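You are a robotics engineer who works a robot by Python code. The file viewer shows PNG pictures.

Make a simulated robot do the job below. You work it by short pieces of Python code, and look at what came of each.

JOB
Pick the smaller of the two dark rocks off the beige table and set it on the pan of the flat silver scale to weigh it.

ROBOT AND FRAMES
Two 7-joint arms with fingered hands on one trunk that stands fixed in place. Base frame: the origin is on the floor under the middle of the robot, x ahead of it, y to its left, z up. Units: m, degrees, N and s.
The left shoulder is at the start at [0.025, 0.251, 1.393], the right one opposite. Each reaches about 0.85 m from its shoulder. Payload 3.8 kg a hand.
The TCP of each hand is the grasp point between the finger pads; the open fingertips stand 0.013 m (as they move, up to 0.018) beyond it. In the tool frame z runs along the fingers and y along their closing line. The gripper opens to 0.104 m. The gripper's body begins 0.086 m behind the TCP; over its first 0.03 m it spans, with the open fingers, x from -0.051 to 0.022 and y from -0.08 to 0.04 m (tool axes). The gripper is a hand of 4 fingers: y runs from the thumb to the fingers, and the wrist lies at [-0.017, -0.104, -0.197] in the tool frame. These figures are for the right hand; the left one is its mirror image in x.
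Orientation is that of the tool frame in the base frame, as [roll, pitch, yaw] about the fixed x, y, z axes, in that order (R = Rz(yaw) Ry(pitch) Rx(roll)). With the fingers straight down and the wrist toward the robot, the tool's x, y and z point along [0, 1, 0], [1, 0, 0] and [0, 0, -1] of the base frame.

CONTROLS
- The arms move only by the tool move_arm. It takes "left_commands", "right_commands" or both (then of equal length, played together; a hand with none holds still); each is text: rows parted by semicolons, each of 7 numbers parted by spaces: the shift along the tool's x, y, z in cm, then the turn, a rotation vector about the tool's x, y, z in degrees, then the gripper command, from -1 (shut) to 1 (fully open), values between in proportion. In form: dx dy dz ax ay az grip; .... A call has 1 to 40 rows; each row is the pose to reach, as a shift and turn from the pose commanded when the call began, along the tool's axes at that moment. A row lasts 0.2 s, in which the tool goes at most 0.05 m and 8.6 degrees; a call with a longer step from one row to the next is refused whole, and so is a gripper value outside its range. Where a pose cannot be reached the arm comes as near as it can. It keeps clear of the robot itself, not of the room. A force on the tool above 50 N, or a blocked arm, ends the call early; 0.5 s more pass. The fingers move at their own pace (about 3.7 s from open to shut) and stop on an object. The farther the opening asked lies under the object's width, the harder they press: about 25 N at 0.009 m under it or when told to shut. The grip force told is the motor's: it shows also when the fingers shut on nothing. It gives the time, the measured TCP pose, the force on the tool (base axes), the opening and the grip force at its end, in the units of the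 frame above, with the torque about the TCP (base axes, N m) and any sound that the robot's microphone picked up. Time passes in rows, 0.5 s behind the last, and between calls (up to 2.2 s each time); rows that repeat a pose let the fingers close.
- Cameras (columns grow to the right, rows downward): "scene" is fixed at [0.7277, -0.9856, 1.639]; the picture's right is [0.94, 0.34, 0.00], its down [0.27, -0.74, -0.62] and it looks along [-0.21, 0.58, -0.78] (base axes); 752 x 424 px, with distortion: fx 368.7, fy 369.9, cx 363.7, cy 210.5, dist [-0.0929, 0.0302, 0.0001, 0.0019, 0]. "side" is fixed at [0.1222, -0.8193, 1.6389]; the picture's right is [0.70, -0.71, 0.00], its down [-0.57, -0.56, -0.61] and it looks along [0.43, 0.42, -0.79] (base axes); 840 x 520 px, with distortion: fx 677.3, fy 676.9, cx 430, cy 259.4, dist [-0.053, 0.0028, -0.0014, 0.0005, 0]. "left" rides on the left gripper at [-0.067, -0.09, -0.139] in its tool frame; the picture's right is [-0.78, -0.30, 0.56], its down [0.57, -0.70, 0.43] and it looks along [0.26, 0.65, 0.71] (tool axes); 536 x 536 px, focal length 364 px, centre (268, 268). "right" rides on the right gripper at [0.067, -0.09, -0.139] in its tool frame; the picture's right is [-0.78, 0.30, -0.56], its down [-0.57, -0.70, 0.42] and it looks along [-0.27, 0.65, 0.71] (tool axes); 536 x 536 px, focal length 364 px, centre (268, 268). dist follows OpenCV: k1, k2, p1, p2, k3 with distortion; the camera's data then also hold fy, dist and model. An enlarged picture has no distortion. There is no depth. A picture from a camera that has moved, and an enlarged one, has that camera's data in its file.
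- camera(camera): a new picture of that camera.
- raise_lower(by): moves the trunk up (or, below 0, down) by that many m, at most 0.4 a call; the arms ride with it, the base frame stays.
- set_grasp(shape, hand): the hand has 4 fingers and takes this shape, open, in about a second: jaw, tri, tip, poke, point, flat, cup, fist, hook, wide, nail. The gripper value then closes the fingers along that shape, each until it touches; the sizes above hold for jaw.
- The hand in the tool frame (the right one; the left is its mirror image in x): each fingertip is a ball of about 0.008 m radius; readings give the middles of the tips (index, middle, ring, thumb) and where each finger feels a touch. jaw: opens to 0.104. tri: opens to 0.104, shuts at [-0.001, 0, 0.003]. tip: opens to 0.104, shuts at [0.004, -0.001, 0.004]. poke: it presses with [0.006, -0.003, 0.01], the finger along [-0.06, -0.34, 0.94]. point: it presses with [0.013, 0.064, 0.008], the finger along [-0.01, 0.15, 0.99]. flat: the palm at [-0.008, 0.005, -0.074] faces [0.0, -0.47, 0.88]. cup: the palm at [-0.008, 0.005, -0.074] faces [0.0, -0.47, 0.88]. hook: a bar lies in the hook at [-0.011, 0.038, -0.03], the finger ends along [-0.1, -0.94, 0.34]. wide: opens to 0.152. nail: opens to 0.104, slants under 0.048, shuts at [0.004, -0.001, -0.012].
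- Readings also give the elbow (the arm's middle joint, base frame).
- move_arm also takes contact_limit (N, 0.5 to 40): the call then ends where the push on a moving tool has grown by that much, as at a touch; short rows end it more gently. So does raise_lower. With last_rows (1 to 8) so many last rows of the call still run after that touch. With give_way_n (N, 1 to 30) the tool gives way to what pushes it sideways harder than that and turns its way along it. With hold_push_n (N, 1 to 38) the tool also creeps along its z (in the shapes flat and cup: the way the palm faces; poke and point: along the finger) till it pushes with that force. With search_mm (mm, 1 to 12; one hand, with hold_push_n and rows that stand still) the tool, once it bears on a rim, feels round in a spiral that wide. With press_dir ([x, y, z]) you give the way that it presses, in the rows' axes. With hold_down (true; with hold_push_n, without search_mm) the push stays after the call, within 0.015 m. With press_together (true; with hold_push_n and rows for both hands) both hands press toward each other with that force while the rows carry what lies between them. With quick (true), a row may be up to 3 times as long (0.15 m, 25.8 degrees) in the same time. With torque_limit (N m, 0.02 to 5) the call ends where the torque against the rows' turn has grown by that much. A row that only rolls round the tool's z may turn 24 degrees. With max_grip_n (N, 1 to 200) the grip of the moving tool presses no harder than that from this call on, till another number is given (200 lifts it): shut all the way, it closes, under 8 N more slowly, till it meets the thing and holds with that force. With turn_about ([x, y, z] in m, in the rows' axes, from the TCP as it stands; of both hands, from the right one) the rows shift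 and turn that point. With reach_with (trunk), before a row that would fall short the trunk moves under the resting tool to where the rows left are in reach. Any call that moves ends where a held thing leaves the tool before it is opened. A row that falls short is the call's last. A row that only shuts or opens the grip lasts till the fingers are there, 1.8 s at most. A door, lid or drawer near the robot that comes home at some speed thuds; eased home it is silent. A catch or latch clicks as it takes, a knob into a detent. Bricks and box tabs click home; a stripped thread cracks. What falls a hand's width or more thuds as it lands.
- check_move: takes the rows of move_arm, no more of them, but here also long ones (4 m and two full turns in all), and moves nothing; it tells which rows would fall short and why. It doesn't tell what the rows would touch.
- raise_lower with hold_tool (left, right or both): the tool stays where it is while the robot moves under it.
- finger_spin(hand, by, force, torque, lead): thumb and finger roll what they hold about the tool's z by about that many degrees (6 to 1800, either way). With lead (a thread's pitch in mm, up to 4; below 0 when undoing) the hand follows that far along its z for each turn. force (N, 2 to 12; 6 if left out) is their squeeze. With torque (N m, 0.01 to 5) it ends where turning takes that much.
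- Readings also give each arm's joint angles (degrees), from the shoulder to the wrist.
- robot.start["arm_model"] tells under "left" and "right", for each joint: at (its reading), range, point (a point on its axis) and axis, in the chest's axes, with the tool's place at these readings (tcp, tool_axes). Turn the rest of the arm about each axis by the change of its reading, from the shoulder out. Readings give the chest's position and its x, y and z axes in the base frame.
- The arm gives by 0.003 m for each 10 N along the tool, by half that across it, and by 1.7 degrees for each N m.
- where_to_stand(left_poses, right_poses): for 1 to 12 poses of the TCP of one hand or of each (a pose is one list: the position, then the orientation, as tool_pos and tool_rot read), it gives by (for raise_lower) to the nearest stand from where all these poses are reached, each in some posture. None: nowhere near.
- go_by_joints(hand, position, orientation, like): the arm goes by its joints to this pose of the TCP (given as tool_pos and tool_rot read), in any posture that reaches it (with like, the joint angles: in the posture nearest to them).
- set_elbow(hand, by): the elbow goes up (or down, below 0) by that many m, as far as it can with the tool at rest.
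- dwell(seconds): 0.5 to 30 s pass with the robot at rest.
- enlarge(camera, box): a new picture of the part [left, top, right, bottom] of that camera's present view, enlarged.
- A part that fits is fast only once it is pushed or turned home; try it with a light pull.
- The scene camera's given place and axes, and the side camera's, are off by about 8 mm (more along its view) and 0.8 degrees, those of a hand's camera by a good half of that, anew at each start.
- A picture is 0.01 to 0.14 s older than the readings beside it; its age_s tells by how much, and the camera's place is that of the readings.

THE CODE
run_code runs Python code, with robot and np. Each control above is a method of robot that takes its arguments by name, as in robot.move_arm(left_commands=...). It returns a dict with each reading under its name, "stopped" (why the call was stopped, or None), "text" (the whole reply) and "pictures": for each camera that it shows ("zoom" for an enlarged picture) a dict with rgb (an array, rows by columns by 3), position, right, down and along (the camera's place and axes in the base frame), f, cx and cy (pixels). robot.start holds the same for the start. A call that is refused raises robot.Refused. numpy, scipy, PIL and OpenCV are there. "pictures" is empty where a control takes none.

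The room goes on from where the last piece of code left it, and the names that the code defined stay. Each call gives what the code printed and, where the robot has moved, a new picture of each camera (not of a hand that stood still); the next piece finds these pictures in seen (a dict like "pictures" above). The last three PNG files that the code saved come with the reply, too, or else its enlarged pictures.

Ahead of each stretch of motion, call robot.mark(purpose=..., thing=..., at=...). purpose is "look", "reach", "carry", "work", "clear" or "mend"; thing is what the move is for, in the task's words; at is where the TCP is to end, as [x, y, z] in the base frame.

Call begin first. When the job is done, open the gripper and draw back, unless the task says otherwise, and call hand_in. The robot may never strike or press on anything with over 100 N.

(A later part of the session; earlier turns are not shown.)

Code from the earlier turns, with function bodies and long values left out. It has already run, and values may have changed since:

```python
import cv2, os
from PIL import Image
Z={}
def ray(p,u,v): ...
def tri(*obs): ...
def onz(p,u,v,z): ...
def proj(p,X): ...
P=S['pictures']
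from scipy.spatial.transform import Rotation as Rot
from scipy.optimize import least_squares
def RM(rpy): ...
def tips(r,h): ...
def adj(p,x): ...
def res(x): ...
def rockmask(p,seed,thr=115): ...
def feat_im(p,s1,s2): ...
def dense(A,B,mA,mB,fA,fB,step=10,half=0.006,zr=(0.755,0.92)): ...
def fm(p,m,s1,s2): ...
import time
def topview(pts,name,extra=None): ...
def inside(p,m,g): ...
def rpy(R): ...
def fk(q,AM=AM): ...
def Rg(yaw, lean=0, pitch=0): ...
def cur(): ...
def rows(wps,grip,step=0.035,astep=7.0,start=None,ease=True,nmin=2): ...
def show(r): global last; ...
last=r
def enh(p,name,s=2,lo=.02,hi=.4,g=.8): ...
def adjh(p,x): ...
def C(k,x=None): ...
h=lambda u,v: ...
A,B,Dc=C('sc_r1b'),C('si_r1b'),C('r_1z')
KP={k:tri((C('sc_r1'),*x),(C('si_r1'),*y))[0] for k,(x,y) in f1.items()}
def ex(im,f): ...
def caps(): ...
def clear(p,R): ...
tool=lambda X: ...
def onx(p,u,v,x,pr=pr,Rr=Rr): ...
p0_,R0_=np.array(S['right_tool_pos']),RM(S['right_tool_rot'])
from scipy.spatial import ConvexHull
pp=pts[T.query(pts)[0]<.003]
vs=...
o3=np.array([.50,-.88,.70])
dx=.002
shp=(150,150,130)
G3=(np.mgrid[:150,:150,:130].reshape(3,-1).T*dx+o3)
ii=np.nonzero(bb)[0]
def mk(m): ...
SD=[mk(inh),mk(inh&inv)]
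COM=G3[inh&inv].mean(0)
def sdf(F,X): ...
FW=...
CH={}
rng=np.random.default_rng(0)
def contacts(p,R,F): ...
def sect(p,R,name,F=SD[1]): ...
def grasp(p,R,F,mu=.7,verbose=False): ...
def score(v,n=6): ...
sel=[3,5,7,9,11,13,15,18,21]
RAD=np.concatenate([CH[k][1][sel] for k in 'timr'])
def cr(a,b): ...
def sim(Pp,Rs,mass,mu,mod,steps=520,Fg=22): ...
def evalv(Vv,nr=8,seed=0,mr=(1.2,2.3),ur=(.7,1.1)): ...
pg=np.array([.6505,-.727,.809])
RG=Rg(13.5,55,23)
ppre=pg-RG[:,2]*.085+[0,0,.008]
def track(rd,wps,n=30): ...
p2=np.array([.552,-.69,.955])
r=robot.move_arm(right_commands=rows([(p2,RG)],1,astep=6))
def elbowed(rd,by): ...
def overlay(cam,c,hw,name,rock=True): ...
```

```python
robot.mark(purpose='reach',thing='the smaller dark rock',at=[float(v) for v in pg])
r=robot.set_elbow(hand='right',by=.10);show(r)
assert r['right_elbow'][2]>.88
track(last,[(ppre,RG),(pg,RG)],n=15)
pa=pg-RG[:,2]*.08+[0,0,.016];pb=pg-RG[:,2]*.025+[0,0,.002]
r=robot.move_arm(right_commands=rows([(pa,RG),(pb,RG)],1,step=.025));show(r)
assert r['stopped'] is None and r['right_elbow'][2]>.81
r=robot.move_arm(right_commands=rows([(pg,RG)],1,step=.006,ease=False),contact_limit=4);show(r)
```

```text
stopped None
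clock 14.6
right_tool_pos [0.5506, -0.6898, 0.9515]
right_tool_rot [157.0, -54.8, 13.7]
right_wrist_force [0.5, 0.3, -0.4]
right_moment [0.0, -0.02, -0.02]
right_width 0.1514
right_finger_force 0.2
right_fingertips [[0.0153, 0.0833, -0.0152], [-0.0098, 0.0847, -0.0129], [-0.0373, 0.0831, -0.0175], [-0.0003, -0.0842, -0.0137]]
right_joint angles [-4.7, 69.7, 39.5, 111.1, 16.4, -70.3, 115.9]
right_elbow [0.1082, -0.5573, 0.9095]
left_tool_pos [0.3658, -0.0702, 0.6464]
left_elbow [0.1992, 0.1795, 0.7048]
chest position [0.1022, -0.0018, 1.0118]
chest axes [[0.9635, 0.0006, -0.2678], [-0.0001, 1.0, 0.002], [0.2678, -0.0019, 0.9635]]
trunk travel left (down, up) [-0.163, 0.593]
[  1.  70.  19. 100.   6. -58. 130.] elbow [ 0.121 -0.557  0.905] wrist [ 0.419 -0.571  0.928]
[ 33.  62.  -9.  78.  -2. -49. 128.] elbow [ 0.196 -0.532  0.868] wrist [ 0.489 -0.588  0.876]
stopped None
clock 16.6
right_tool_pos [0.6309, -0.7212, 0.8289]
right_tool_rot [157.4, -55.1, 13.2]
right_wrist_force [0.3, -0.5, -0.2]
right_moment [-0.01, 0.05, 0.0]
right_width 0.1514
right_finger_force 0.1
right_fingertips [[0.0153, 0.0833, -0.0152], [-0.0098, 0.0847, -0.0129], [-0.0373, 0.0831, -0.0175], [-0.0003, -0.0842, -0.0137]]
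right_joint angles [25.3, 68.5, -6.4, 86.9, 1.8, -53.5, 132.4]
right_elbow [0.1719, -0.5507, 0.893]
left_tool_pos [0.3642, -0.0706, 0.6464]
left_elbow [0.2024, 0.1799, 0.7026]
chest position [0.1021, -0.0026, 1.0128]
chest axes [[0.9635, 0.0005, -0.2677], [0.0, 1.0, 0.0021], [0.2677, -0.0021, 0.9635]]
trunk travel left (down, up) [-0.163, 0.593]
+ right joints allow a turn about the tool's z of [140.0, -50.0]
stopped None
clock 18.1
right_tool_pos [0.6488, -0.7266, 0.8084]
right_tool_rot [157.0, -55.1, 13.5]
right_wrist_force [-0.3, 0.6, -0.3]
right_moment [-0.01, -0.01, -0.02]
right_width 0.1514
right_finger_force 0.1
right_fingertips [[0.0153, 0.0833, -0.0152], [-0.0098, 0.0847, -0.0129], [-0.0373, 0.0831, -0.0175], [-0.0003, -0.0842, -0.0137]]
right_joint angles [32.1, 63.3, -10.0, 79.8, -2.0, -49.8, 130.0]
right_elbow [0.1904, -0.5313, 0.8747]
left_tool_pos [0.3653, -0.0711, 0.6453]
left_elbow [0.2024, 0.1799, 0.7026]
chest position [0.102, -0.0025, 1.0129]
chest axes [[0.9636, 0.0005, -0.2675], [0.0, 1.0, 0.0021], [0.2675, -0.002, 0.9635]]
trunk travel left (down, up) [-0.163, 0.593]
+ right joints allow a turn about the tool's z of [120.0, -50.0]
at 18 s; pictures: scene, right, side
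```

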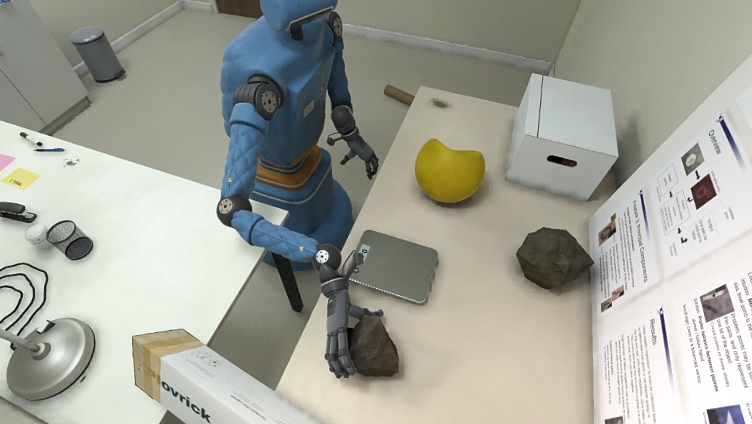

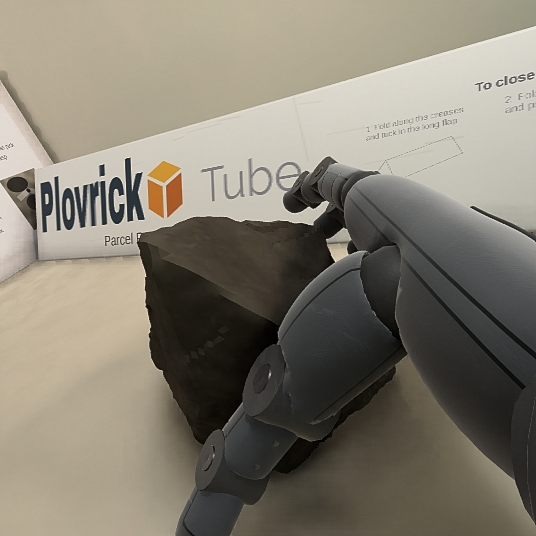

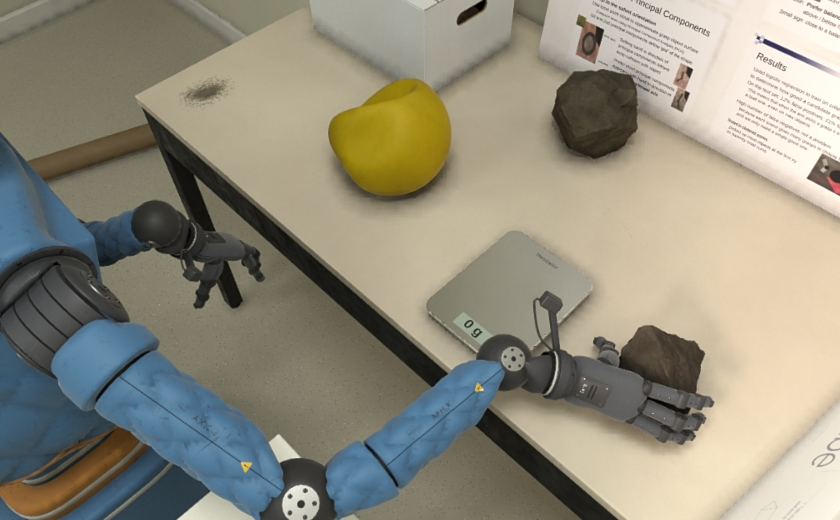

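```python
overlay('scene',[.62,-.72,.82],65,'a.png');overlay('side',[.62,-.74,.82],100,'b.png')
print(grasp(*cur(),SD[1],verbose=True))
```

```text
t [ 0.629 -0.68   0.817] [-0.41  0.9  -0.15] 1.6 [ 0.    -0.062 -0.   ]
  i [ 0.613 -0.759  0.85 ] [-0.55 -0.45  0.71] 0.9 [ 0.014  0.071 -0.006]
  m [ 0.629 -0.789  0.816] [ 0.14 -0.92  0.38] 2.9 [-0.011  0.071 -0.004]
  r [ 0.626 -0.787  0.798] [-0.63 -0.67 -0.4 ] 3.0 [-0.035  0.064 -0.003]
(11.422609860869382, np.float64(0.0144), np.float64(0.0095), np.float64(0.7859))
at 18 s; pictures: a.png, b.png
```

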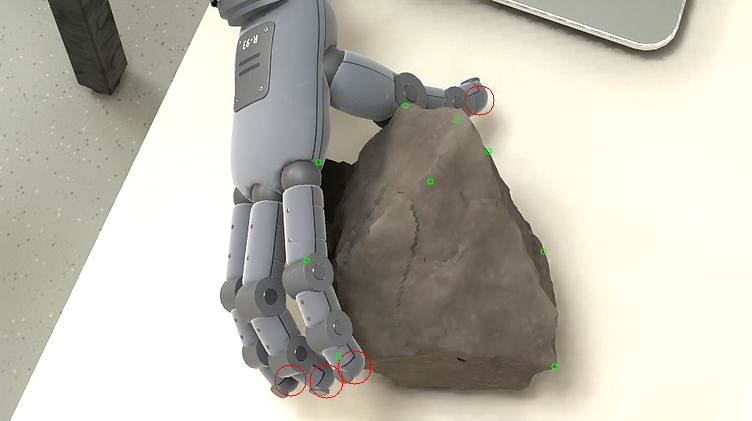

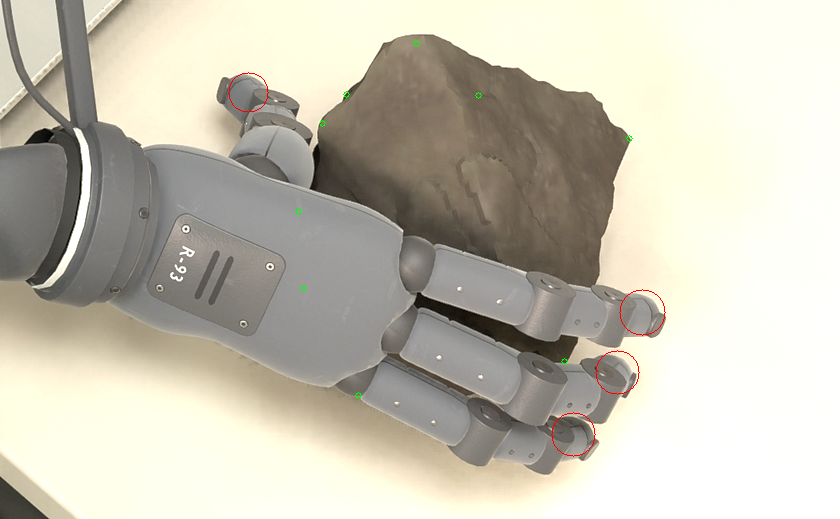

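```python
d=cur()[1].T@np.array([.003,0,0])*100
row='%.3f %.3f %.3f 0 0 0 -1'%tuple(d)
r=robot.move_arm(right_commands='; '.join([row]*10));show(r);r_grip=r
overlay('scene',[.62,-.72,.82],65,'a.png');overlay('side',[.62,-.74,.82],100,'b.png')
```

```text
stopped None
clock 20.6
right_tool_pos [0.6526, -0.7282, 0.8076]
right_tool_rot [156.4, -55.2, 14.0]
right_wrist_force [-0.4, -0.5, 0.3]
right_moment [-0.16, 0.0, -0.06]
right_width 0.1179
right_finger_force 24.6
right_fingertips [[0.0119, 0.0578, 0.0008], [-0.0106, 0.069, -0.0023], [-0.0348, 0.0639, -0.0018], [0.0002, -0.0537, 0.0022]]
right_joint angles [33.2, 62.6, -10.4, 79.1, -2.6, -49.7, 129.6]
right_elbow [0.1942, -0.5338, 0.8715]
left_tool_pos [0.3652, -0.0709, 0.6453]
left_elbow [0.2024, 0.1799, 0.7026]
chest position [0.1019, -0.0024, 1.0129]
chest axes [[0.9636, 0.0006, -0.2673], [-0.0001, 1.0, 0.002], [0.2673, -0.0019, 0.9636]]
trunk travel left (down, up) [-0.163, 0.593]
+ left_mean force [-0.06, -0.01, 0.07]
+ right_mean force [-0.61, -1.09, 0.59]
+ right_touch [[0.0092, 0.0423, -0.0419], [-0.0123, 0.0641, -0.0009], [-0.0317, 0.0602, -0.0081], [0.0, -0.0478, -0.004]]
+ right joints allow a turn about the tool's z of [120.0, -50.0]
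at 21 s; pictures: scene, right, side, a.png, b.png
```

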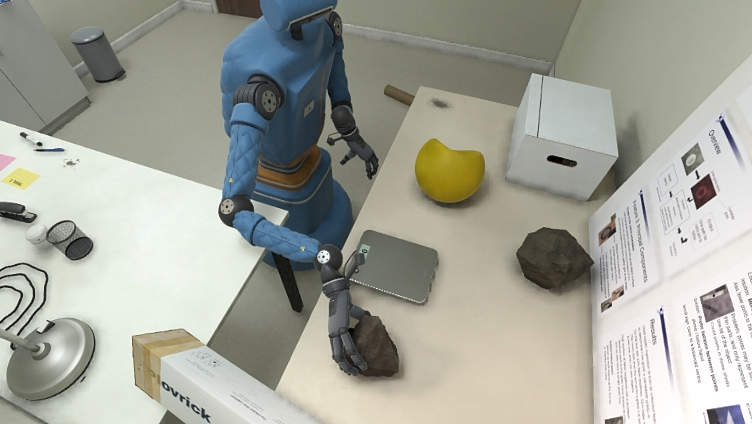

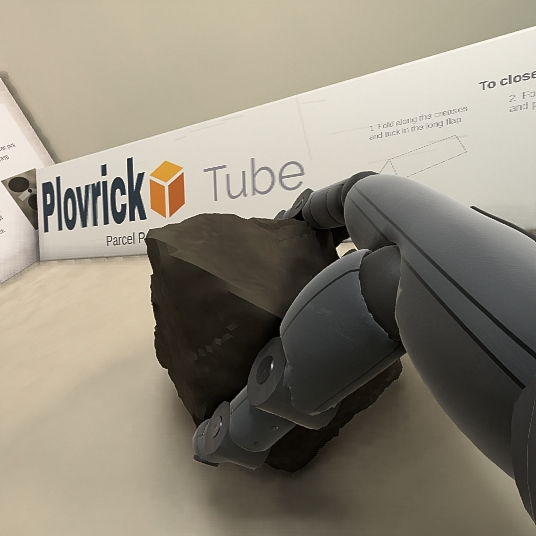

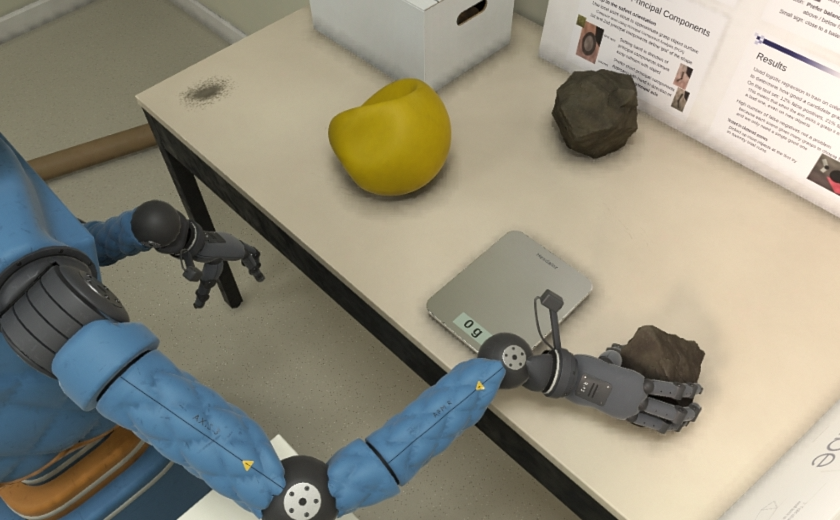

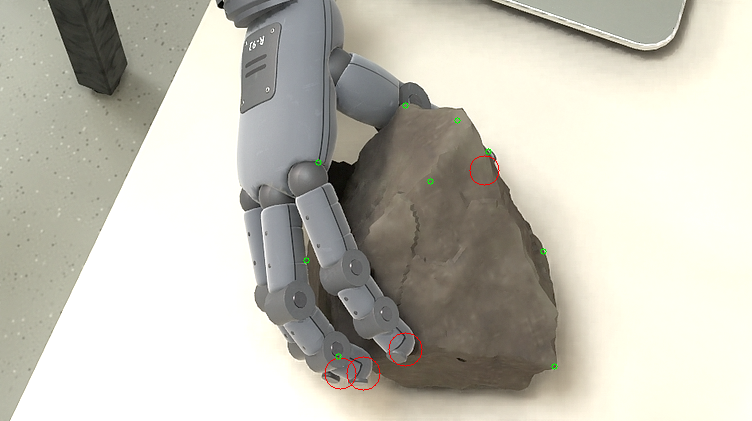

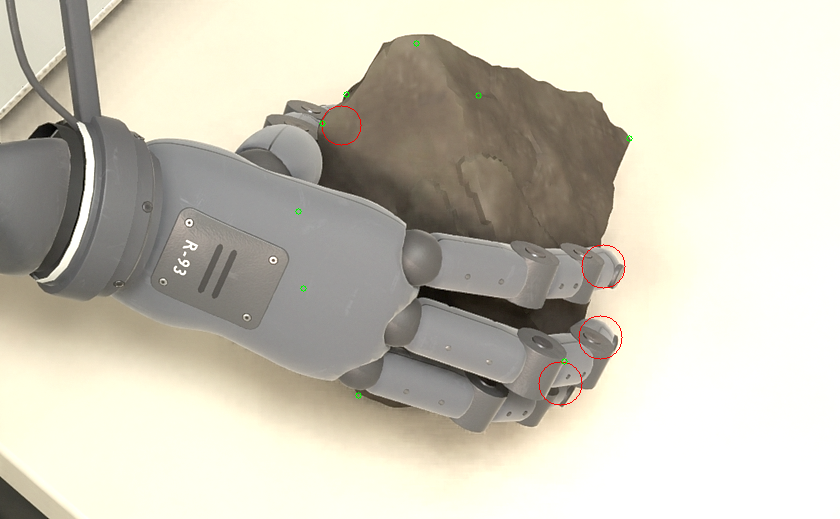

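```python
im_grip=seen['right']['rgb'].copy()
robot.mark(purpose='carry',thing='the smaller dark rock',at=[.648,-.488,.828])
p,R=cur()
r=robot.move_arm(right_commands=rows([(p+[0,0,.028],R)],-1,step=.005));show(r)
overlay('scene',[.62,-.72,.84],65,'a.png',rock=False)
```

```text
stopped None
clock 22.5
right_tool_pos [0.6535, -0.7283, 0.8467]
right_tool_rot [155.6, -55.6, 14.8]
right_wrist_force [0.7, 4.2, -1.4]
right_moment [-0.22, 0.1, 0.02]
right_width 0.0547
right_finger_force 24.7
right_fingertips [[0.0103, 0.0421, 0.0065], [-0.0108, 0.0537, 0.003], [-0.0352, 0.0652, -0.0031], [-0.0018, -0.0355, 0.0048]]
right_joint angles [34.6, 65.8, -10.0, 81.9, 1.3, -52.2, 127.4]
right_elbow [0.1924, -0.5423, 0.8888]
left_tool_pos [0.365, -0.0707, 0.6461]
left_elbow [0.2024, 0.1799, 0.7026]
chest position [0.1025, -0.0019, 1.0129]
chest axes [[0.9636, 0.0005, -0.2675], [-0.0001, 1.0, 0.0016], [0.2675, -0.0015, 0.9636]]
trunk travel left (down, up) [-0.163, 0.593]
+ right_touch [None, [-0.0154, 0.0502, 0.0045], [-0.0382, 0.0603, -0.0002], [-0.0037, -0.0302, 0.0057]]
+ right joints allow a turn about the tool's z of [120.0, -60.0]
at 22 s; pictures: scene, right, side, a.png
```

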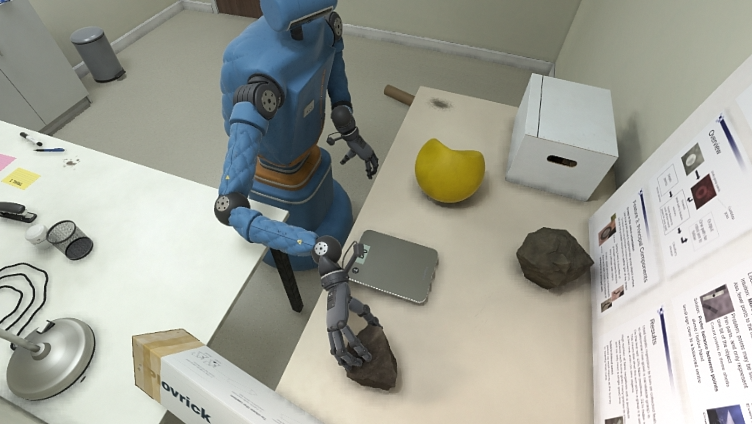

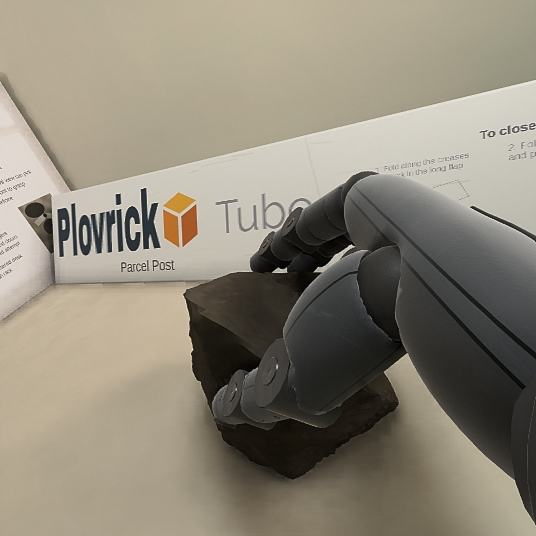

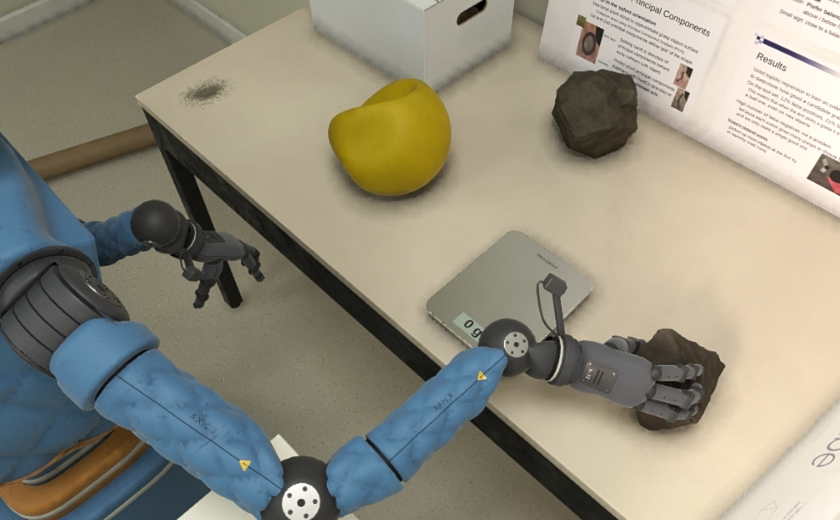

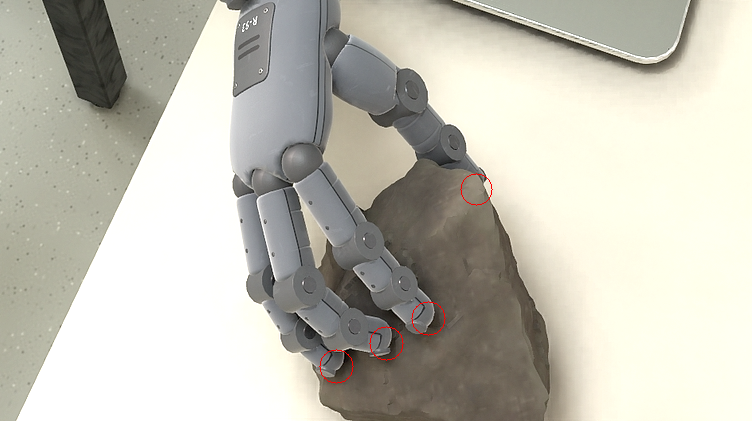

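```python
print(last['text'])
Z['sc_2']=robot.enlarge(camera='scene',box=[320,305,420,405])['pictures']['zoom']
Z['si_2']=robot.enlarge(camera='side',box=[600,315,740,445])['pictures']['zoom']
Z['r_2']=robot.enlarge(camera='right',box=[160,230,420,490])['pictures']['zoom']
enh(Z['sc_2'],'a.png',hi=.6,s=1.6);enh(Z['si_2'],'b.png',hi=.6,s=1.5);enh(Z['r_2'],'c.png',hi=.5,s=1.5)
```

```text
clock: 22.5
left_tool_pos: [0.365, -0.0707, 0.6461]
left_tool_rot: [-168.0, -0.3, 90.0]
left_wrist_force: [-0.7, 0.4, 1.3]
left_moment: [0.0, 0.01, -0.03]
left_width: 0.1036
left_finger_force: 0.1
left_shape: jaw
left_fingertips: [[-0.0124, 0.0595, 0.002], [0.0108, 0.0597, 0.0044], [0.0352, 0.0597, -0.0006], [-0.0001, -0.0602, 0.0015]]
left_joint angles: [27.9, -7.9, -62.1, 115.4, -16.5, -115.3, 54.1]
left_elbow: [0.2024, 0.1799, 0.7026]
right_tool_pos: [0.6535, -0.7283, 0.8467]
right_tool_rot: [155.6, -55.6, 14.8]
right_wrist_force: [0.7, 4.2, -1.4]
right_moment: [-0.22, 0.1, 0.02]
right_width: 0.0547
right_finger_force: 24.7
right_shape: wide
right_fingertips: [[0.0103, 0.0421, 0.0065], [-0.0108, 0.0537, 0.003], [-0.0352, 0.0652, -0.0031], [-0.0018, -0.0355, 0.0048]]
right_touch: [-, [-0.0154, 0.0502, 0.0045], [-0.0382, 0.0603, -0.0002], [-0.0037, -0.0302, 0.0057]]
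right_joint angles: [34.6, 65.8, -10.0, 81.9, 1.3, -52.2, 127.4]
right_elbow: [0.1924, -0.5423, 0.8888]
right joints allow a turn about the tool's z of: [120.0, -60.0]
trunk travel left (down, up): [-0.163, 0.593]
chest position: [0.1025, -0.0019, 1.0129]
chest axes: [[0.9636, 0.0005, -0.2675], [-0.0001, 1.0, 0.0016], [0.2675, -0.0015, 0.9636]]
at 22 s; pictures: a.png, b.png, c.png
```

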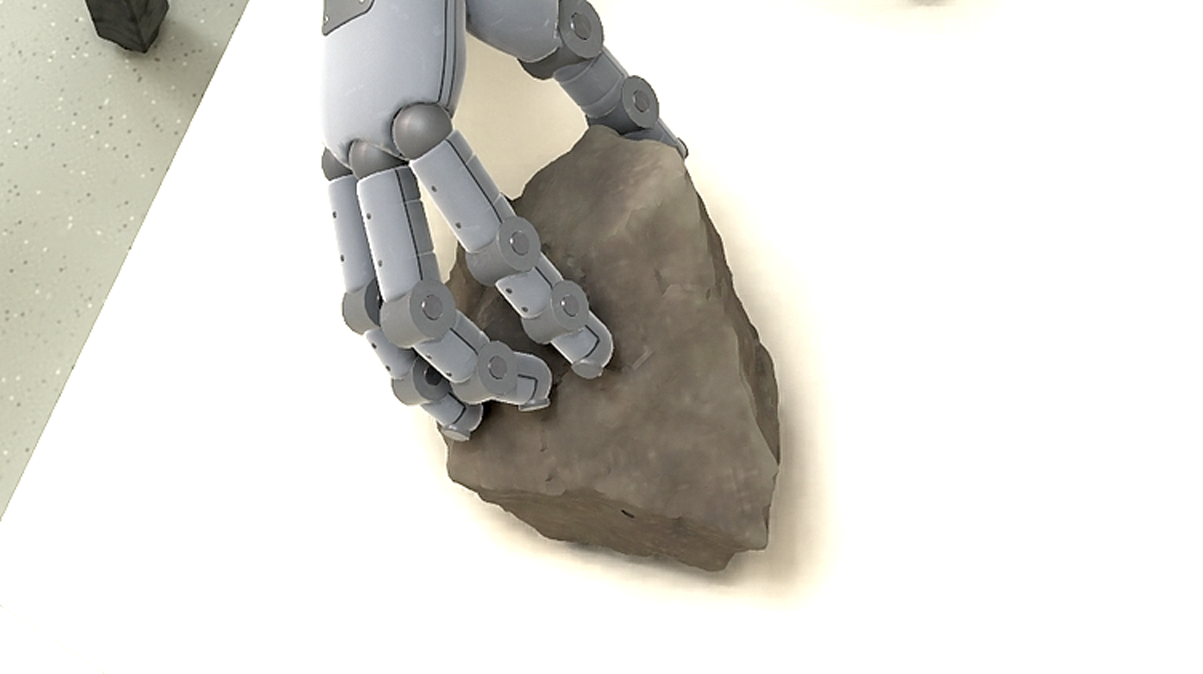

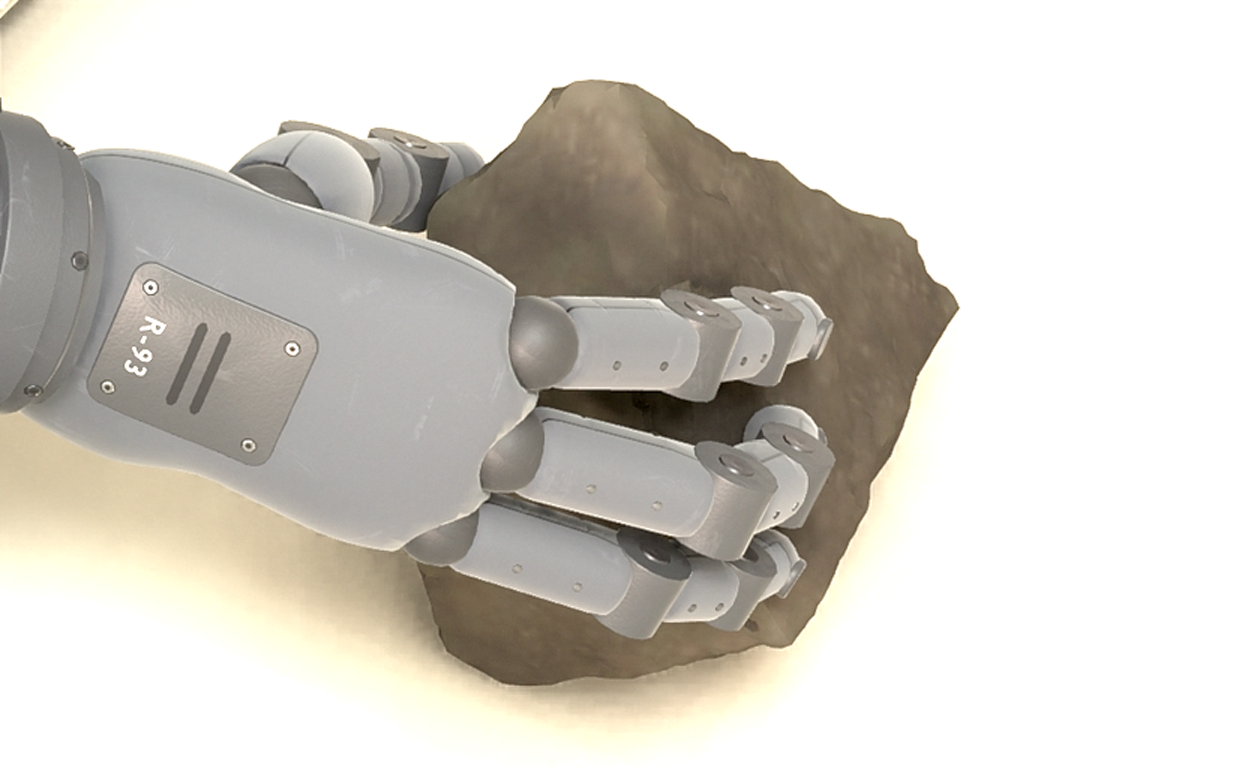

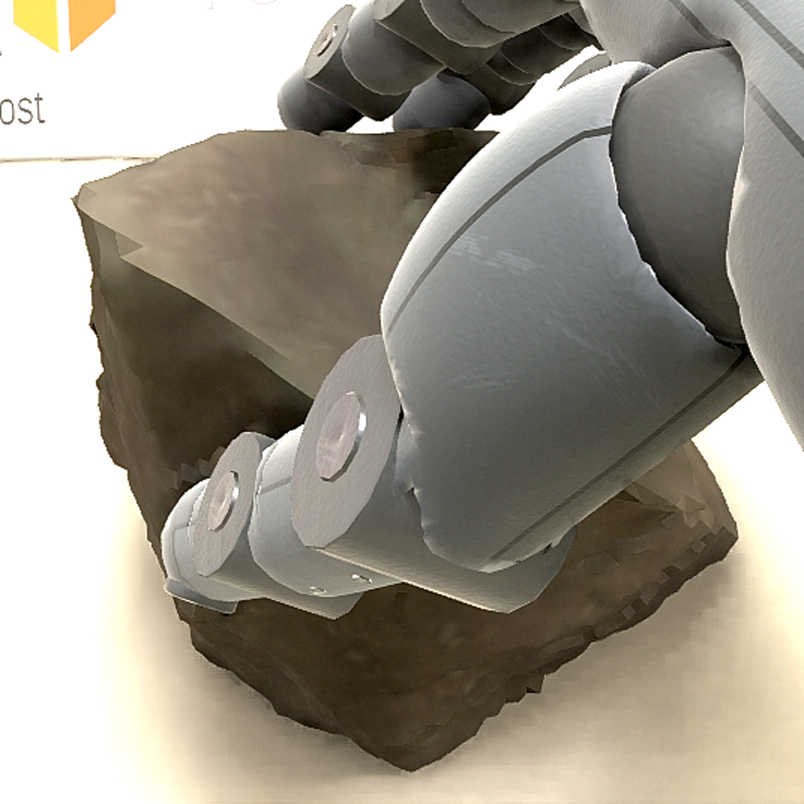

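```python
r_slip=last;pr,Rr=cur()
a,b,c=C('sc_2'),C('si_2'),C('r_2')
s16=lambda u,v:(u/1.6,v/1.6);s15=lambda u,v:(u/1.5,v/1.5)
for k,(x,y) in {'i2':((518,242),(698,307)),'i3':((568,307),(764,301)),'it':((586,345),(797,322)),'m2':((431,307),(735,464)),'m3':((497,368),(793,440)),'mt':((526,378),(780,438)),'r3':((432,378),(738,553)),'rt':((458,412),(770,565)),'t3':((641,101),(408,141)),'ib':((423,133),(535,342)),'mb':((376,165),(498,452))}.items():
    X,e=tri((a,*s16(*x)),(b,*s15(*y)));print(k,(Rr.T@(X-pr)).round(4),e)
print('thumb',onx(c,*s15(341,436),.0175,pr,Rr),onx(c,*s15(224,499),.013,pr,Rr))
# rock pose from features
obs=[(KP['cornerR'],a,s16(768,547)),(KP['cornerR'],b,s15(959,306)),(KP['corner'],a,s16(449,477)),(KP['corner'],b,s15(792,645)),(KP['topL'],a,s16(597,126)),
(np.array([.642,-.6855,.8785]),b,s15(553,110)),(np.array([.642,-.6855,.8785]),c,s15(143,245)),(np.array([.6485,-.7737,.8318]),a,s16(546,450)),(vs[0],c,s15(412,769)),(vs[2],c,s15(738,540))]
def rp(x): 
    R=Rot.from_rotvec(x[3:]).as_matrix();return np.concatenate([proj(p,COM+x[:3]+R@(X-COM))[0]-uv for X,p,uv in obs])
s=least_squares(rp,np.zeros(6),loss='soft_l1',f_scale=2);print(s.x[:3],np.degrees(s.x[3:]),s.fun.round(1));xr=s.x
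# collision surface check through the touch points
for rd,x in [(r_grip,np.zeros(6)),(r_slip,xr)]:
    R=Rot.from_rotvec(x[3:]).as_matrix()
    for t in rd['right_touch']:
        if t is None: continue
        X=np.array(rd['right_tool_pos'])+RM(rd['right_tool_rot'])@t;L=R.T@(X-COM-x[:3])+COM;print(L.round(4),[round(float(sdf(F,L)),4) for F in SD])
```

```text
i2 [ 0.0189  0.0391 -0.0407] [0.0005, 0.0005]
i3 [ 0.0172  0.0423 -0.0152] [0.0, 0.0]
it [ 0.0119  0.0453 -0.0017] [0.0006, 0.0006]
m2 [-0.0038  0.0622 -0.0466] [0.0002, 0.0002]
m3 [-0.0053  0.0613 -0.0172] [0.0001, 0.0001]
mt [-0.0121  0.054  -0.0042] [0.0005, 0.0005]
r3 [-0.0312  0.0642 -0.0243] [0.0005, 0.0005]
rt [-0.036   0.0654 -0.0092] [0.0006, 0.0006]
t3 [ 0.0061 -0.0415 -0.0209] [0.0003, 0.0003]
ib [ 0.0106  0.0281 -0.0828] [0.0001, 0.0001]
mb [-0.0154  0.0313 -0.0822] [0.0006, 0.0006]
thumb [ 0.0175 -0.0466 -0.0639] [ 0.013  -0.0445 -0.0328]
[ 0.00743052 -0.02098143  0.00075573] [-0.28981642 -0.16353423 -8.71170351] [-1.8 -0.5  2.1 -0.9  1.5  1.   1.3 -1.5 -0.1  0.5  2.3 -1.6  1.2  0.6
 -0.9 -1.1 -0.4  0.7  8.3  0.7]
[ 0.6189 -0.7593  0.8467] [-0.0034, -0.0027]
[ 0.6388 -0.7918  0.8126] [0.0041, 0.0041]
[ 0.6225 -0.7892  0.7996] [0.0016, 0.0026]
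[ 0.6539 -0.6811  0.7988] [-0.0036, -0.0036]
[ 0.6411 -0.7607  0.8425] [-0.0034, -0.0019]
[ 0.6257 -0.7752  0.8285] [-0.0036, -0.0032]
[ 0.6441 -0.6801  0.8332] [-0.0031, -0.0031]
at 22 s; pictures: none, as the robot has not moved
```

```python
def edge3d(p1_,pts1,p2_,poly2,back=None):
    poly2=np.array(poly2,float);dd=np.concatenate([poly2[i]+(poly2[i+1]-poly2[i])*np.linspace(0,1,40)[:,None] for i in range(len(poly2)-1)]);out=[]
    for uv in pts1:
        rs=[tri((p1_,*uv),(p2_,*q)) for q in dd];i=int(np.argmin([r_[1][0] for r_ in rs]));out.append(rs[i][0]);print(uv,rs[i],dd[i].round())
    return np.array(out)
print('edge corner-V3')
eB=edge3d(B,[h(*q) for q in [(1045,878),(950,915),(850,955),(760,968),(660,983),(570,955),(540,880)]],A,[h(*q) for q in [(497,695),(487,655),(452,605),(447,570),(428,510),(420,455),(428,390),(445,345),(453,310)]])
Rn=Rot.from_rotvec(xr[3:]).as_matrix()
def toold(p):
    q=dict(p);q['position']=Rn.T@(p['position']-COM-xr[:3])+COM
    for k in['right','down','along']: q[k]=Rn.T@p[k]
    return q
co=toold(c)
print('edge V1-V2')
eA=edge3d(co,[s15(*q) for q in [(192,645),(235,678),(275,712),(340,740),(412,769)]],Dc,[h(*q) for q in [(141,600),(131,662),(158,708),(186,770),(187,792),(245,858),(304,951),(400,955)]])
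print('edge V2-V3')
eC=edge3d(co,[s15(*q) for q in [(412,769),(480,722),(535,690),(600,640),(665,600),(738,540)]],B,[h(*q) for q in [(450,440),(428,490),(430,550),(455,630),(478,745),(515,835),(540,880),(555,935),(570,955)]])
print('bottom edge, two rock poses')
ao=toold(a)
for q1,q2 in [((668,772),(548,538)),((975,778),(722,570)),((810,704),(627,514)),((555,718),(485,499))]: print(tri((A,*h(*q1)),(ao,*s16(*q2))))
for z in [.755,.76,.765]:
    print(z,onz(C('sc_r1'),133,0,z),onz(C('sc_r1'),0,275,z),onz(C('si_c'),0,366,z),onz(C('si_c'),178,518,z),onz(C('si_c'),0,378,z))
```

```text
edge corner-V3
(522.5, 439.0) (array([ 0.6203, -0.7877,  0.8082]), [0.0, 0.0]) [246. 336.]
(475.0, 457.5) (array([ 0.6153, -0.7804,  0.792 ]), [0.0, 0.0]) [242. 325.]
(425.0, 477.5) (array([ 0.6064, -0.7728,  0.7805]), [0.0, 0.0]) [229. 306.]
(380.0, 484.0) (array([ 0.6003, -0.764 ,  0.7716]), [0.0, 0.0]) [224. 286.]
(330.0, 491.5) (array([ 0.5927, -0.7541,  0.7629]), [0.0, 0.0]) [216. 262.]
(285.0, 477.5) (array([ 0.5854, -0.7423,  0.7659]), [0.0001, 0.0001]) [210. 226.]
(270.0, 440.0) (array([ 0.5846, -0.7336,  0.7804]), [0.0001, 0.0001]) [215. 193.]
edge V1-V2
(128.0, 430.0) (array([ 0.6785, -0.6882,  0.7791]), [0.0001, 0.0001]) [ 66. 330.]
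(156.66666666666666, 452.0) (array([ 0.7168, -0.7213,  0.7076]), [0.0, 0.0]) [ 68. 314.]
(183.33333333333334, 474.6666666666667) (array([ 0.6806, -0.6997,  0.7397]), [0.0, 0.0]) [ 88. 374.]
(226.66666666666666, 493.3333333333333) (array([ 0.6518, -0.6879,  0.7604]), [0.0, 0.0]) [121. 427.]
(274.6666666666667, 512.6666666666666) (array([ 0.6286, -0.679 ,  0.7761]), [0.0, 0.0]) [152. 476.]
edge V2-V3
(274.6666666666667, 512.6666666666666) (array([ 0.6329, -0.6832,  0.7673]), [0.0, 0.0]) [214. 249.]
(320.0, 481.3333333333333) (array([ 0.6209, -0.6903,  0.7747]), [0.0, 0.0]) [216. 277.]
(356.6666666666667, 460.0) (array([ 0.6145, -0.6997,  0.7721]), [0.0, 0.0]) [227. 314.]
(400.0, 426.6666666666667) (array([ 0.6039, -0.7078,  0.7782]), [0.0, 0.0]) [233. 344.]
(443.3333333333333, 400.0) (array([ 0.595 , -0.7181,  0.778 ]), [0.0, 0.0]) [245. 386.]
(492.0, 360.0) (array([ 0.5855, -0.7348,  0.7758]), [0.0, 0.0]) [272. 447.]
bottom edge, two rock poses
(array([ 0.6543, -0.7828,  0.7647]), [0.0002, 0.0002])
(array([ 0.7114, -0.7676,  0.7828]), [0.0, 0.0])
(array([ 0.6797, -0.7762,  0.8226]), [0.0002, 0.0002])
(array([ 0.6328, -0.787 ,  0.7889]), [0.0005, 0.0005])
0.755 [ 0.4762 -0.6444  0.755 ] [ 0.4748 -0.8052  0.755 ] [ 0.481  -0.7228  0.755 ] [ 0.4812 -0.8229  0.755 ] [ 0.4764 -0.7263  0.755 ]
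0.76 [ 0.4776 -0.6463  0.76  ] [ 0.4762 -0.8062  0.76  ] [ 0.479  -0.7233  0.76  ] [ 0.4792 -0.8228  0.76  ] [ 0.4744 -0.7268  0.76  ]
0.765 [ 0.479  -0.6483  0.765 ] [ 0.4777 -0.8073  0.765 ] [ 0.477  -0.7239  0.765 ] [ 0.4772 -0.8228  0.765 ] [ 0.4724 -0.7273  0.765 ]
at 22 s; pictures: none, as the robot has not moved
```

```python
base_v=np.r_[vs[[0,1,2,3,4]],vs[12:],eB,eC,[[.7114,-.766,.776],[.6328,-.787,.7889],[.6,-.745,.761],[.655,-.778,.761],[.64,-.70,.761],[.695,-.752,.761],[.636,-.790,.815]]]
def hullmask(P_):
    E=ConvexHull(P_).equations;m=np.zeros(len(G3),bool)
    for s in np.array_split(ii,40): m[s]=(G3[s]@E[:,:3].T+E[:,3]).max(1)<0.0003
    return m
h0=hullmask(np.r_[pp,base_v]);h1=hullmask(np.r_[pp,base_v,[[.655,-.69,.768],[.678,-.692,.785],[.695,-.722,.77]]])
SD=[mk(h0),mk(h1)];COM=G3[h0].mean(0);print(COM,h0.sum()*8e-9)
feet=np.array([[.6,-.745,.761],[.64,-.70,.761],[.695,-.752,.761],[.655,-.778,.761]])-COM
SG=np.stack([np.concatenate([F[...,None],np.stack(np.gradient(F,dx),-1)],-1) for F in SD]).astype(np.float32)
SG[...,1:]/=np.linalg.norm(SG[...,1:],axis=-1,keepdims=True)+1e-9;SGf=SG.reshape(-1,4)
MID={'t':[[0,-.026,-.098],[0,-.045,-.056],[0,-.053,-.025],[0,-.054,.001]],'i':[[.012,.028,-.081],[.012,.049,-.0445],[.012,.0555,-.02],[.012,.058,0]],
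'm':[[-.012,.032,-.08],[-.011,.068,-.052],[-.011,.073,-.023],[-.0106,.069,-.003]],'r':[[-.035,.027,-.082],[-.035,.058,-.051],[-.035,.064,-.023],[-.035,.064,-.003]]}
END={'t':[[0,-.026,-.098],[0,-.041,-.055],[0,-.0415,-.021],[0,-.0355,.004]],'i':[[.012,.028,-.081],[.011,.039,-.041],[.011,.042,-.015],[.0105,.042,.005]],
'm':[[-.012,.032,-.08],[-.011,.062,-.0466],[-.011,.061,-.017],[-.011,.052,.001]],'r':[[-.035,.027,-.082],[-.035,.051,-.046],[-.034,.052,-.018],[-.034,.047,.001]]}
for k,(w,j,rad) in FW.items():
    w,j,e=np.array(w),np.array(MID[k]),np.array(END[k]);ys=np.abs([w[-1,1],j[-1,1],e[-1,1]]);cs=[]
    for n in range(54):
        y=ys[0]-n*.001
        cs.append(w+(j-w)*(ys[0]-y)/(ys[0]-ys[1]) if y>ys[1] else j+(e-j)*(ys[1]-y)/(ys[1]-ys[2]))
    s=np.linspace(0,3,22)
    CH[k]=(np.stack([np.stack([np.interp(s,range(4),c[:,d]) for d in range(3)],1) for c in cs]),np.interp(s,range(4),rad))
CC=np.stack([CH[k][0][:,sel] for k in 'timr']);NC=CC.shape[1]
def sim(Pp,Rs,mass,mu,mod,steps=520,Fg=23,cf=None):
    N=len(Pp);dt=.002;u=np.zeros((N,4));ok=np.ones(N,bool);cf=np.ones(N) if cf is None else cf
    for n in range(N):
        cons,cl,ocl,zm=contacts(Pp[n],Rs[n],SD[mod[n]]);u[n]=NC-2
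        for c in cons: u[n,'timr'.index(c[0])]=min(max(c[6]-.5,0),NC-2)
        ok[n]=min(cl,ocl)>-.002 and zm>.760
    u0=u.copy();x=np.tile(COM,(N,1));Q=np.tile(np.eye(3),(N,1,1));v=np.zeros((N,3));w=np.zeros((N,3));I=.4*mass*.06**2
    ft=np.zeros((N,40,3));dl=np.zeros(N);kf=np.array([3,1,1,1.]);MU=np.c_[np.tile(mu[:,None],(1,36)),np.full((N,4),.5)];ar=np.arange(4)[None]
    RT=Rs.transpose(0,2,1);Xo=None;K=5000.
    for s in range(steps):
        lift=np.clip((s-150)/180,0,1);lift=.03*(1-np.cos(np.pi*lift))/2
        i=np.clip(u.astype(int),0,NC-2);fr=(u-i)[...,None,None];c0=CC[ar,i];dc=CC[ar,i+1]-c0
        X=(c0+fr*dc).reshape(N,36,3)@RT+Pp[:,None]+[0,0,lift];Jc=dc.reshape(N,36,3)@RT/.00105
        if Xo is None: Xo=X
        L=(X-x[:,None])@Q+COM;gi=np.clip(np.rint((L-o3)/dx).astype(int),0,np.array(shp)-1)
        q=SGf[((mod[:,None]*150+gi[...,0])*150+gi[...,1])*130+gi[...,2]]
        d=q[...,0]+(q[...,1:]*(L-o3-gi*dx)).sum(-1)-RAD;n=-q[...,1:]@Q.transpose(0,2,1)
        rf=feet@Q.transpose(0,2,1)
        r=np.concatenate([X+n*RAD[:,None]-x[:,None],rf],1);n=np.concatenate([n,np.broadcast_to([0,0,1.],(N,4,3))],1);d=np.c_[d,rf[...,2]+x[:,2:]-.7616]
        vr=v[:,None]+cr(w[:,None],r);vr[:,:36]-=(X-Xo)/dt;Xo=X
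        fn=np.maximum(-d,0)*K
        ft-=K*vr*dt;ft-=n*(ft*n).sum(-1,keepdims=True);ft*=np.minimum(1,MU*fn/(np.sqrt((ft*ft).sum(-1))+1e-9))[...,None]
        f=ft+fn[...,None]*n
        v=(v+dt*(f.sum(1)/mass[:,None]+[0,0,-9.81]))*.95;w=(w+dt*cr(r,f).sum(1)/I[:,None])*.92
        x+=v*dt;Q=Rot.from_rotvec(w*dt).as_matrix()@Q
        Fq=(f[:,:36]*Jc).sum(-1).reshape(N,4,9).sum(-1)
        dl=np.clip(dl+np.clip((Fg-Fq.sum(1)/2)*.02,-.15,.15),0,18)
        u0[:,1:]+=cf[:,None]*.012*(Fq[:,1:].mean(1,keepdims=True)-Fq[:,1:])*(u[:,1:]<NC-2)
        u=np.clip(u+(np.minimum(kf*(u0+dl[:,None]-u),kf*10)-Fq)*.025,0,NC-1.01)
    drop=.03-(x[:,2]-COM[2]);ang=np.degrees(Rot.from_matrix(Q).magnitude())
    return drop,ang,ok
def table(p,R):
    ms=[.8,1.2,1.7,2.3,2.8];us=[.3,.4,.5,.6,.7,.8,1.]
    M,Uu,Md,Cf=[a.ravel() for a in np.meshgrid(ms,us,[0,1],[0.,1.],indexing='ij')];n=len(M)
    d,a,ok=sim(np.tile(p,(n,1)),np.tile(R,(n,1,1)),M,Uu,Md,cf=Cf)
    print('held of 4; mu',us,'ok',ok.mean());[print(m,row) for m,row in zip(ms,((d<.012)&(a<20)).reshape(5,7,4).sum(2))]
table(np.array(r_grip['right_tool_pos']),RM(r_grip['right_tool_rot']))
```

```text
[ 0.64554843 -0.73139938  0.80986697] 0.000846832
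held of 4; mu [0.3, 0.4, 0.5, 0.6, 0.7, 0.8, 1.0] ok 1.0
0.8 [3 4 4 4 4 4 4]
1.2 [1 4 4 4 4 4 4]
1.7 [0 3 4 4 4 4 4]
2.3 [0 0 3 4 4 4 4]
2.8 [0 0 0 4 4 4 4]
at 22 s; pictures: none, as the robot has not moved
```

```python
ck=robot.check_move(right_commands='0 0 0 0 0 0 -1');print(ck['text'])
print(tips(last,'right').round(4))
pc=robot.camera(camera='right');print(pc['text']);pc=pc['pictures']['right']
print(pc['position'],Z['r_2']['position'],pr+Rr@[.067,-.09,-.139])
print(P['right']['position'],p0_+R0_@[.067,-.09,-.139])
```

```text
every row is in reach
right fingertips at the last pose, as now bent (base frame): [[0.66, -0.77, 0.85], [0.644, -0.784, 0.837], [0.624, -0.796, 0.823], [0.659, -0.696, 0.823]]
[[ 0.6605 -0.7689  0.8617]
 [ 0.6449 -0.7824  0.8488]
 [ 0.6254 -0.7958  0.8345]
 [ 0.66   -0.6952  0.8345]]
taken
[ 0.5804 -0.6028  0.9527] [ 0.5804 -0.6028  0.9527] [ 0.58316979 -0.60271606  0.95249384]
[ 0.2942 -0.4162  1.1884] [ 0.29414274 -0.41794298  1.18987359]
at 22 s; pictures: scene, side
```

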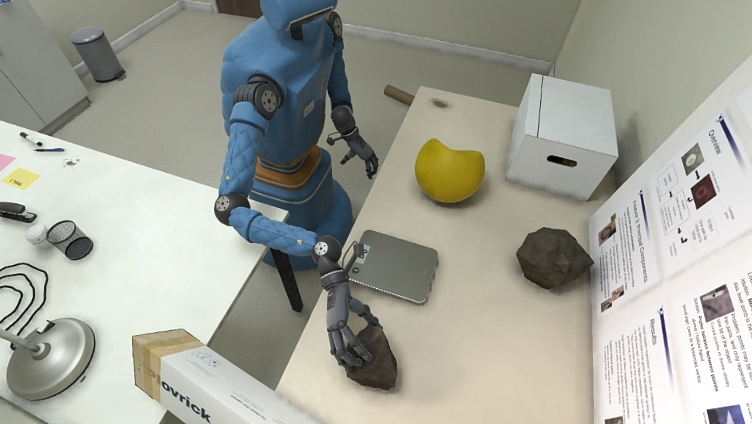

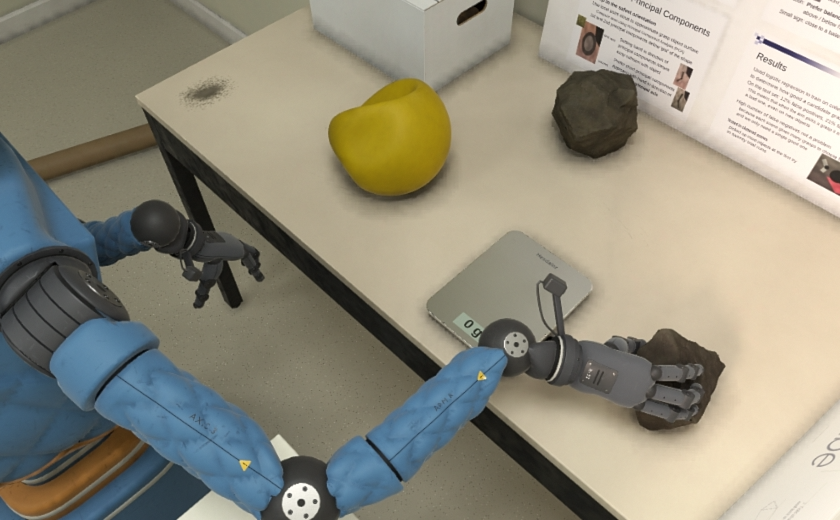

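```python
C0=np.array([0.64866279,-0.73062642,0.80793301]);Rz=Rot.from_euler('z',-8.7,degrees=True).as_matrix();tz=np.array([.0074,-.021,0])
def tonew(p,R): return C0+tz+Rz@(p-C0),Rz@R
body=np.array([[-.017,-.104,-.197,.04],[-.017,-.062,-.143,.04],[-.032,-.035,-.12,.022],[-.035,0,-.1,.017],[.005,-.035,-.12,.022],[.008,0,-.1,.016],[.07,-.098,-.148,.027]])
def feas(v):
    p,R=tonew(v[:3],Rg(*v[3:]));X=p+body[:,:3]@R.T
    fl=np.where((X[:,0]>.48)&(X[:,1]>-.61),.782,.762)
    return (X[:,2]-body[:,3]-fl).min()>.01 and np.linalg.norm(X[0]-[.19,-.25,.92])<.595
def evalv(Vv,nr=8,seed=0,mr=(2.2,2.5),ur=(.25,.5),sp=.0025):
    g_=np.random.default_rng(seed);dp=g_.normal(0,sp,(nr//2,3));dp=np.r_[dp,-dp];ms=g_.permutation(np.linspace(*mr,nr));us=g_.permutation(np.linspace(*ur,nr));n=len(Vv)
    Pp=(Vv[:,None,:3]+dp).reshape(-1,3);Rs=np.repeat(np.array([Rg(*v[3:]) for v in Vv]),nr,0)
    drop,ang,ok=sim(Pp,Rs,np.tile(ms,n),np.tile(us,n),np.tile(np.arange(nr)%2,n),cf=np.tile(g_.permutation(np.arange(nr)%2),n).astype(float))
    return (ok*np.exp(-np.maximum(drop,0)/.02-ang/50)*(drop<.02)).reshape(n,nr),drop.reshape(n,nr),ang.reshape(n,nr)
def valid(v):
    if not feas(v): return False
    cons,cl,ocl,zm=contacts(v[:3],Rg(*v[3:]),SD[1])
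    return len(cons)>=3 and cons[0][0]=='t' and min(cl,ocl)>.002 and zm>.765
t0=time.time();Vs=[]
while time.time()-t0<60:
    v=np.r_[rng.uniform([.62,-.755,.778],[.67,-.705,.82]),rng.uniform(-70,200),rng.uniform(-85,85),rng.uniform(-30,45)]
    if valid(v): Vs.append(v)
Vs=np.array(Vs);print(len(Vs))
Vs=Vs[:4000]
ss=np.concatenate([evalv(c_,2,ur=(.33,.45),sp=1e-4)[0].mean(1) for c_ in np.array_split(Vs,10)]);print(time.time()-t0)
for i in np.argsort(-ss)[:40]: print(ss[i].round(2),Vs[i].round(3).tolist())
```

```text
10010
117.24447417259216
0.33 [0.652, -0.726, 0.804, 23.183, 57.727, 31.386]
0.19 [0.649, -0.726, 0.798, 16.162, 66.489, 14.872]
0.16 [0.653, -0.736, 0.799, 6.114, 53.628, 24.433]
0.15 [0.649, -0.724, 0.801, 11.479, 63.251, 3.867]
0.15 [0.645, -0.729, 0.808, 11.851, 77.854, 4.994]
0.15 [0.64, -0.722, 0.791, 6.162, 52.814, 16.146]
0.15 [0.642, -0.728, 0.788, 19.747, 53.586, 24.739]
0.15 [0.643, -0.727, 0.803, 25.345, 66.968, 13.122]
0.15 [0.643, -0.714, 0.807, 19.848, 61.545, 3.434]
0.14 [0.645, -0.725, 0.804, 10.446, 56.436, 6.511]
0.14 [0.639, -0.732, 0.792, 5.158, 57.073, 27.352]
0.14 [0.646, -0.717, 0.793, 144.986, -62.326, -3.146]
0.14 [0.64, -0.73, 0.809, -6.245, 75.972, -6.086]
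0.14 [0.651, -0.716, 0.808, -8.149, 29.321, 17.027]
0.14 [0.641, -0.733, 0.805, 0.284, 72.581, 3.928]
0.14 [0.633, -0.719, 0.794, 146.381, -62.327, -13.242]
0.14 [0.637, -0.721, 0.79, 147.908, -61.124, -5.015]
0.14 [0.636, -0.723, 0.797, -37.319, 57.476, 14.896]
0.14 [0.652, -0.722, 0.807, -27.367, 39.444, 12.857]
0.14 [0.645, -0.734, 0.803, 20.335, 74.347, 24.298]
0.14 [0.634, -0.721, 0.797, 142.815, -54.728, -14.905]
0.14 [0.638, -0.716, 0.798, 153.502, -65.506, -23.601]
0.14 [0.632, -0.713, 0.795, 136.036, -55.911, 0.382]
0.14 [0.624, -0.721, 0.792, 136.995, -52.539, -4.343]
0.14 [0.634, -0.719, 0.797, 141.583, -62.907, -2.593]
0.14 [0.653, -0.727, 0.807, -7.592, 69.433, -5.705]
0.14 [0.638, -0.738, 0.812, -6.923, 74.467, -14.334]
0.14 [0.643, -0.716, 0.8, -29.6, 48.485, 16.825]
0.14 [0.622, -0.733, 0.799, 148.412, -60.715, -13.462]
0.14 [0.652, -0.723, 0.805, 14.282, 74.253, 14.368]
0.14 [0.624, -0.727, 0.796, 139.234, -57.63, -17.487]
0.14 [0.638, -0.713, 0.798, 154.315, -62.005, -12.523]
0.14 [0.646, -0.716, 0.801, -17.586, 54.035, 21.927]
0.14 [0.647, -0.72, 0.8, -43.679, 40.952, 2.795]
0.14 [0.646, -0.721, 0.806, -6.089, 32.406, 24.323]
0.14 [0.643, -0.713, 0.799, -28.391, 62.375, 12.958]
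0.14 [0.641, -0.707, 0.793, 139.264, -49.067, 11.464]
0.14 [0.628, -0.71, 0.799, 143.558, -61.216, -8.708]
0.14 [0.636, -0.71, 0.796, 148.876, -51.829, -7.807]
0.14 [0.623, -0.721, 0.81, 27.229, 74.603, -5.815]
at 22 s; pictures: none, as the robot has not moved
```

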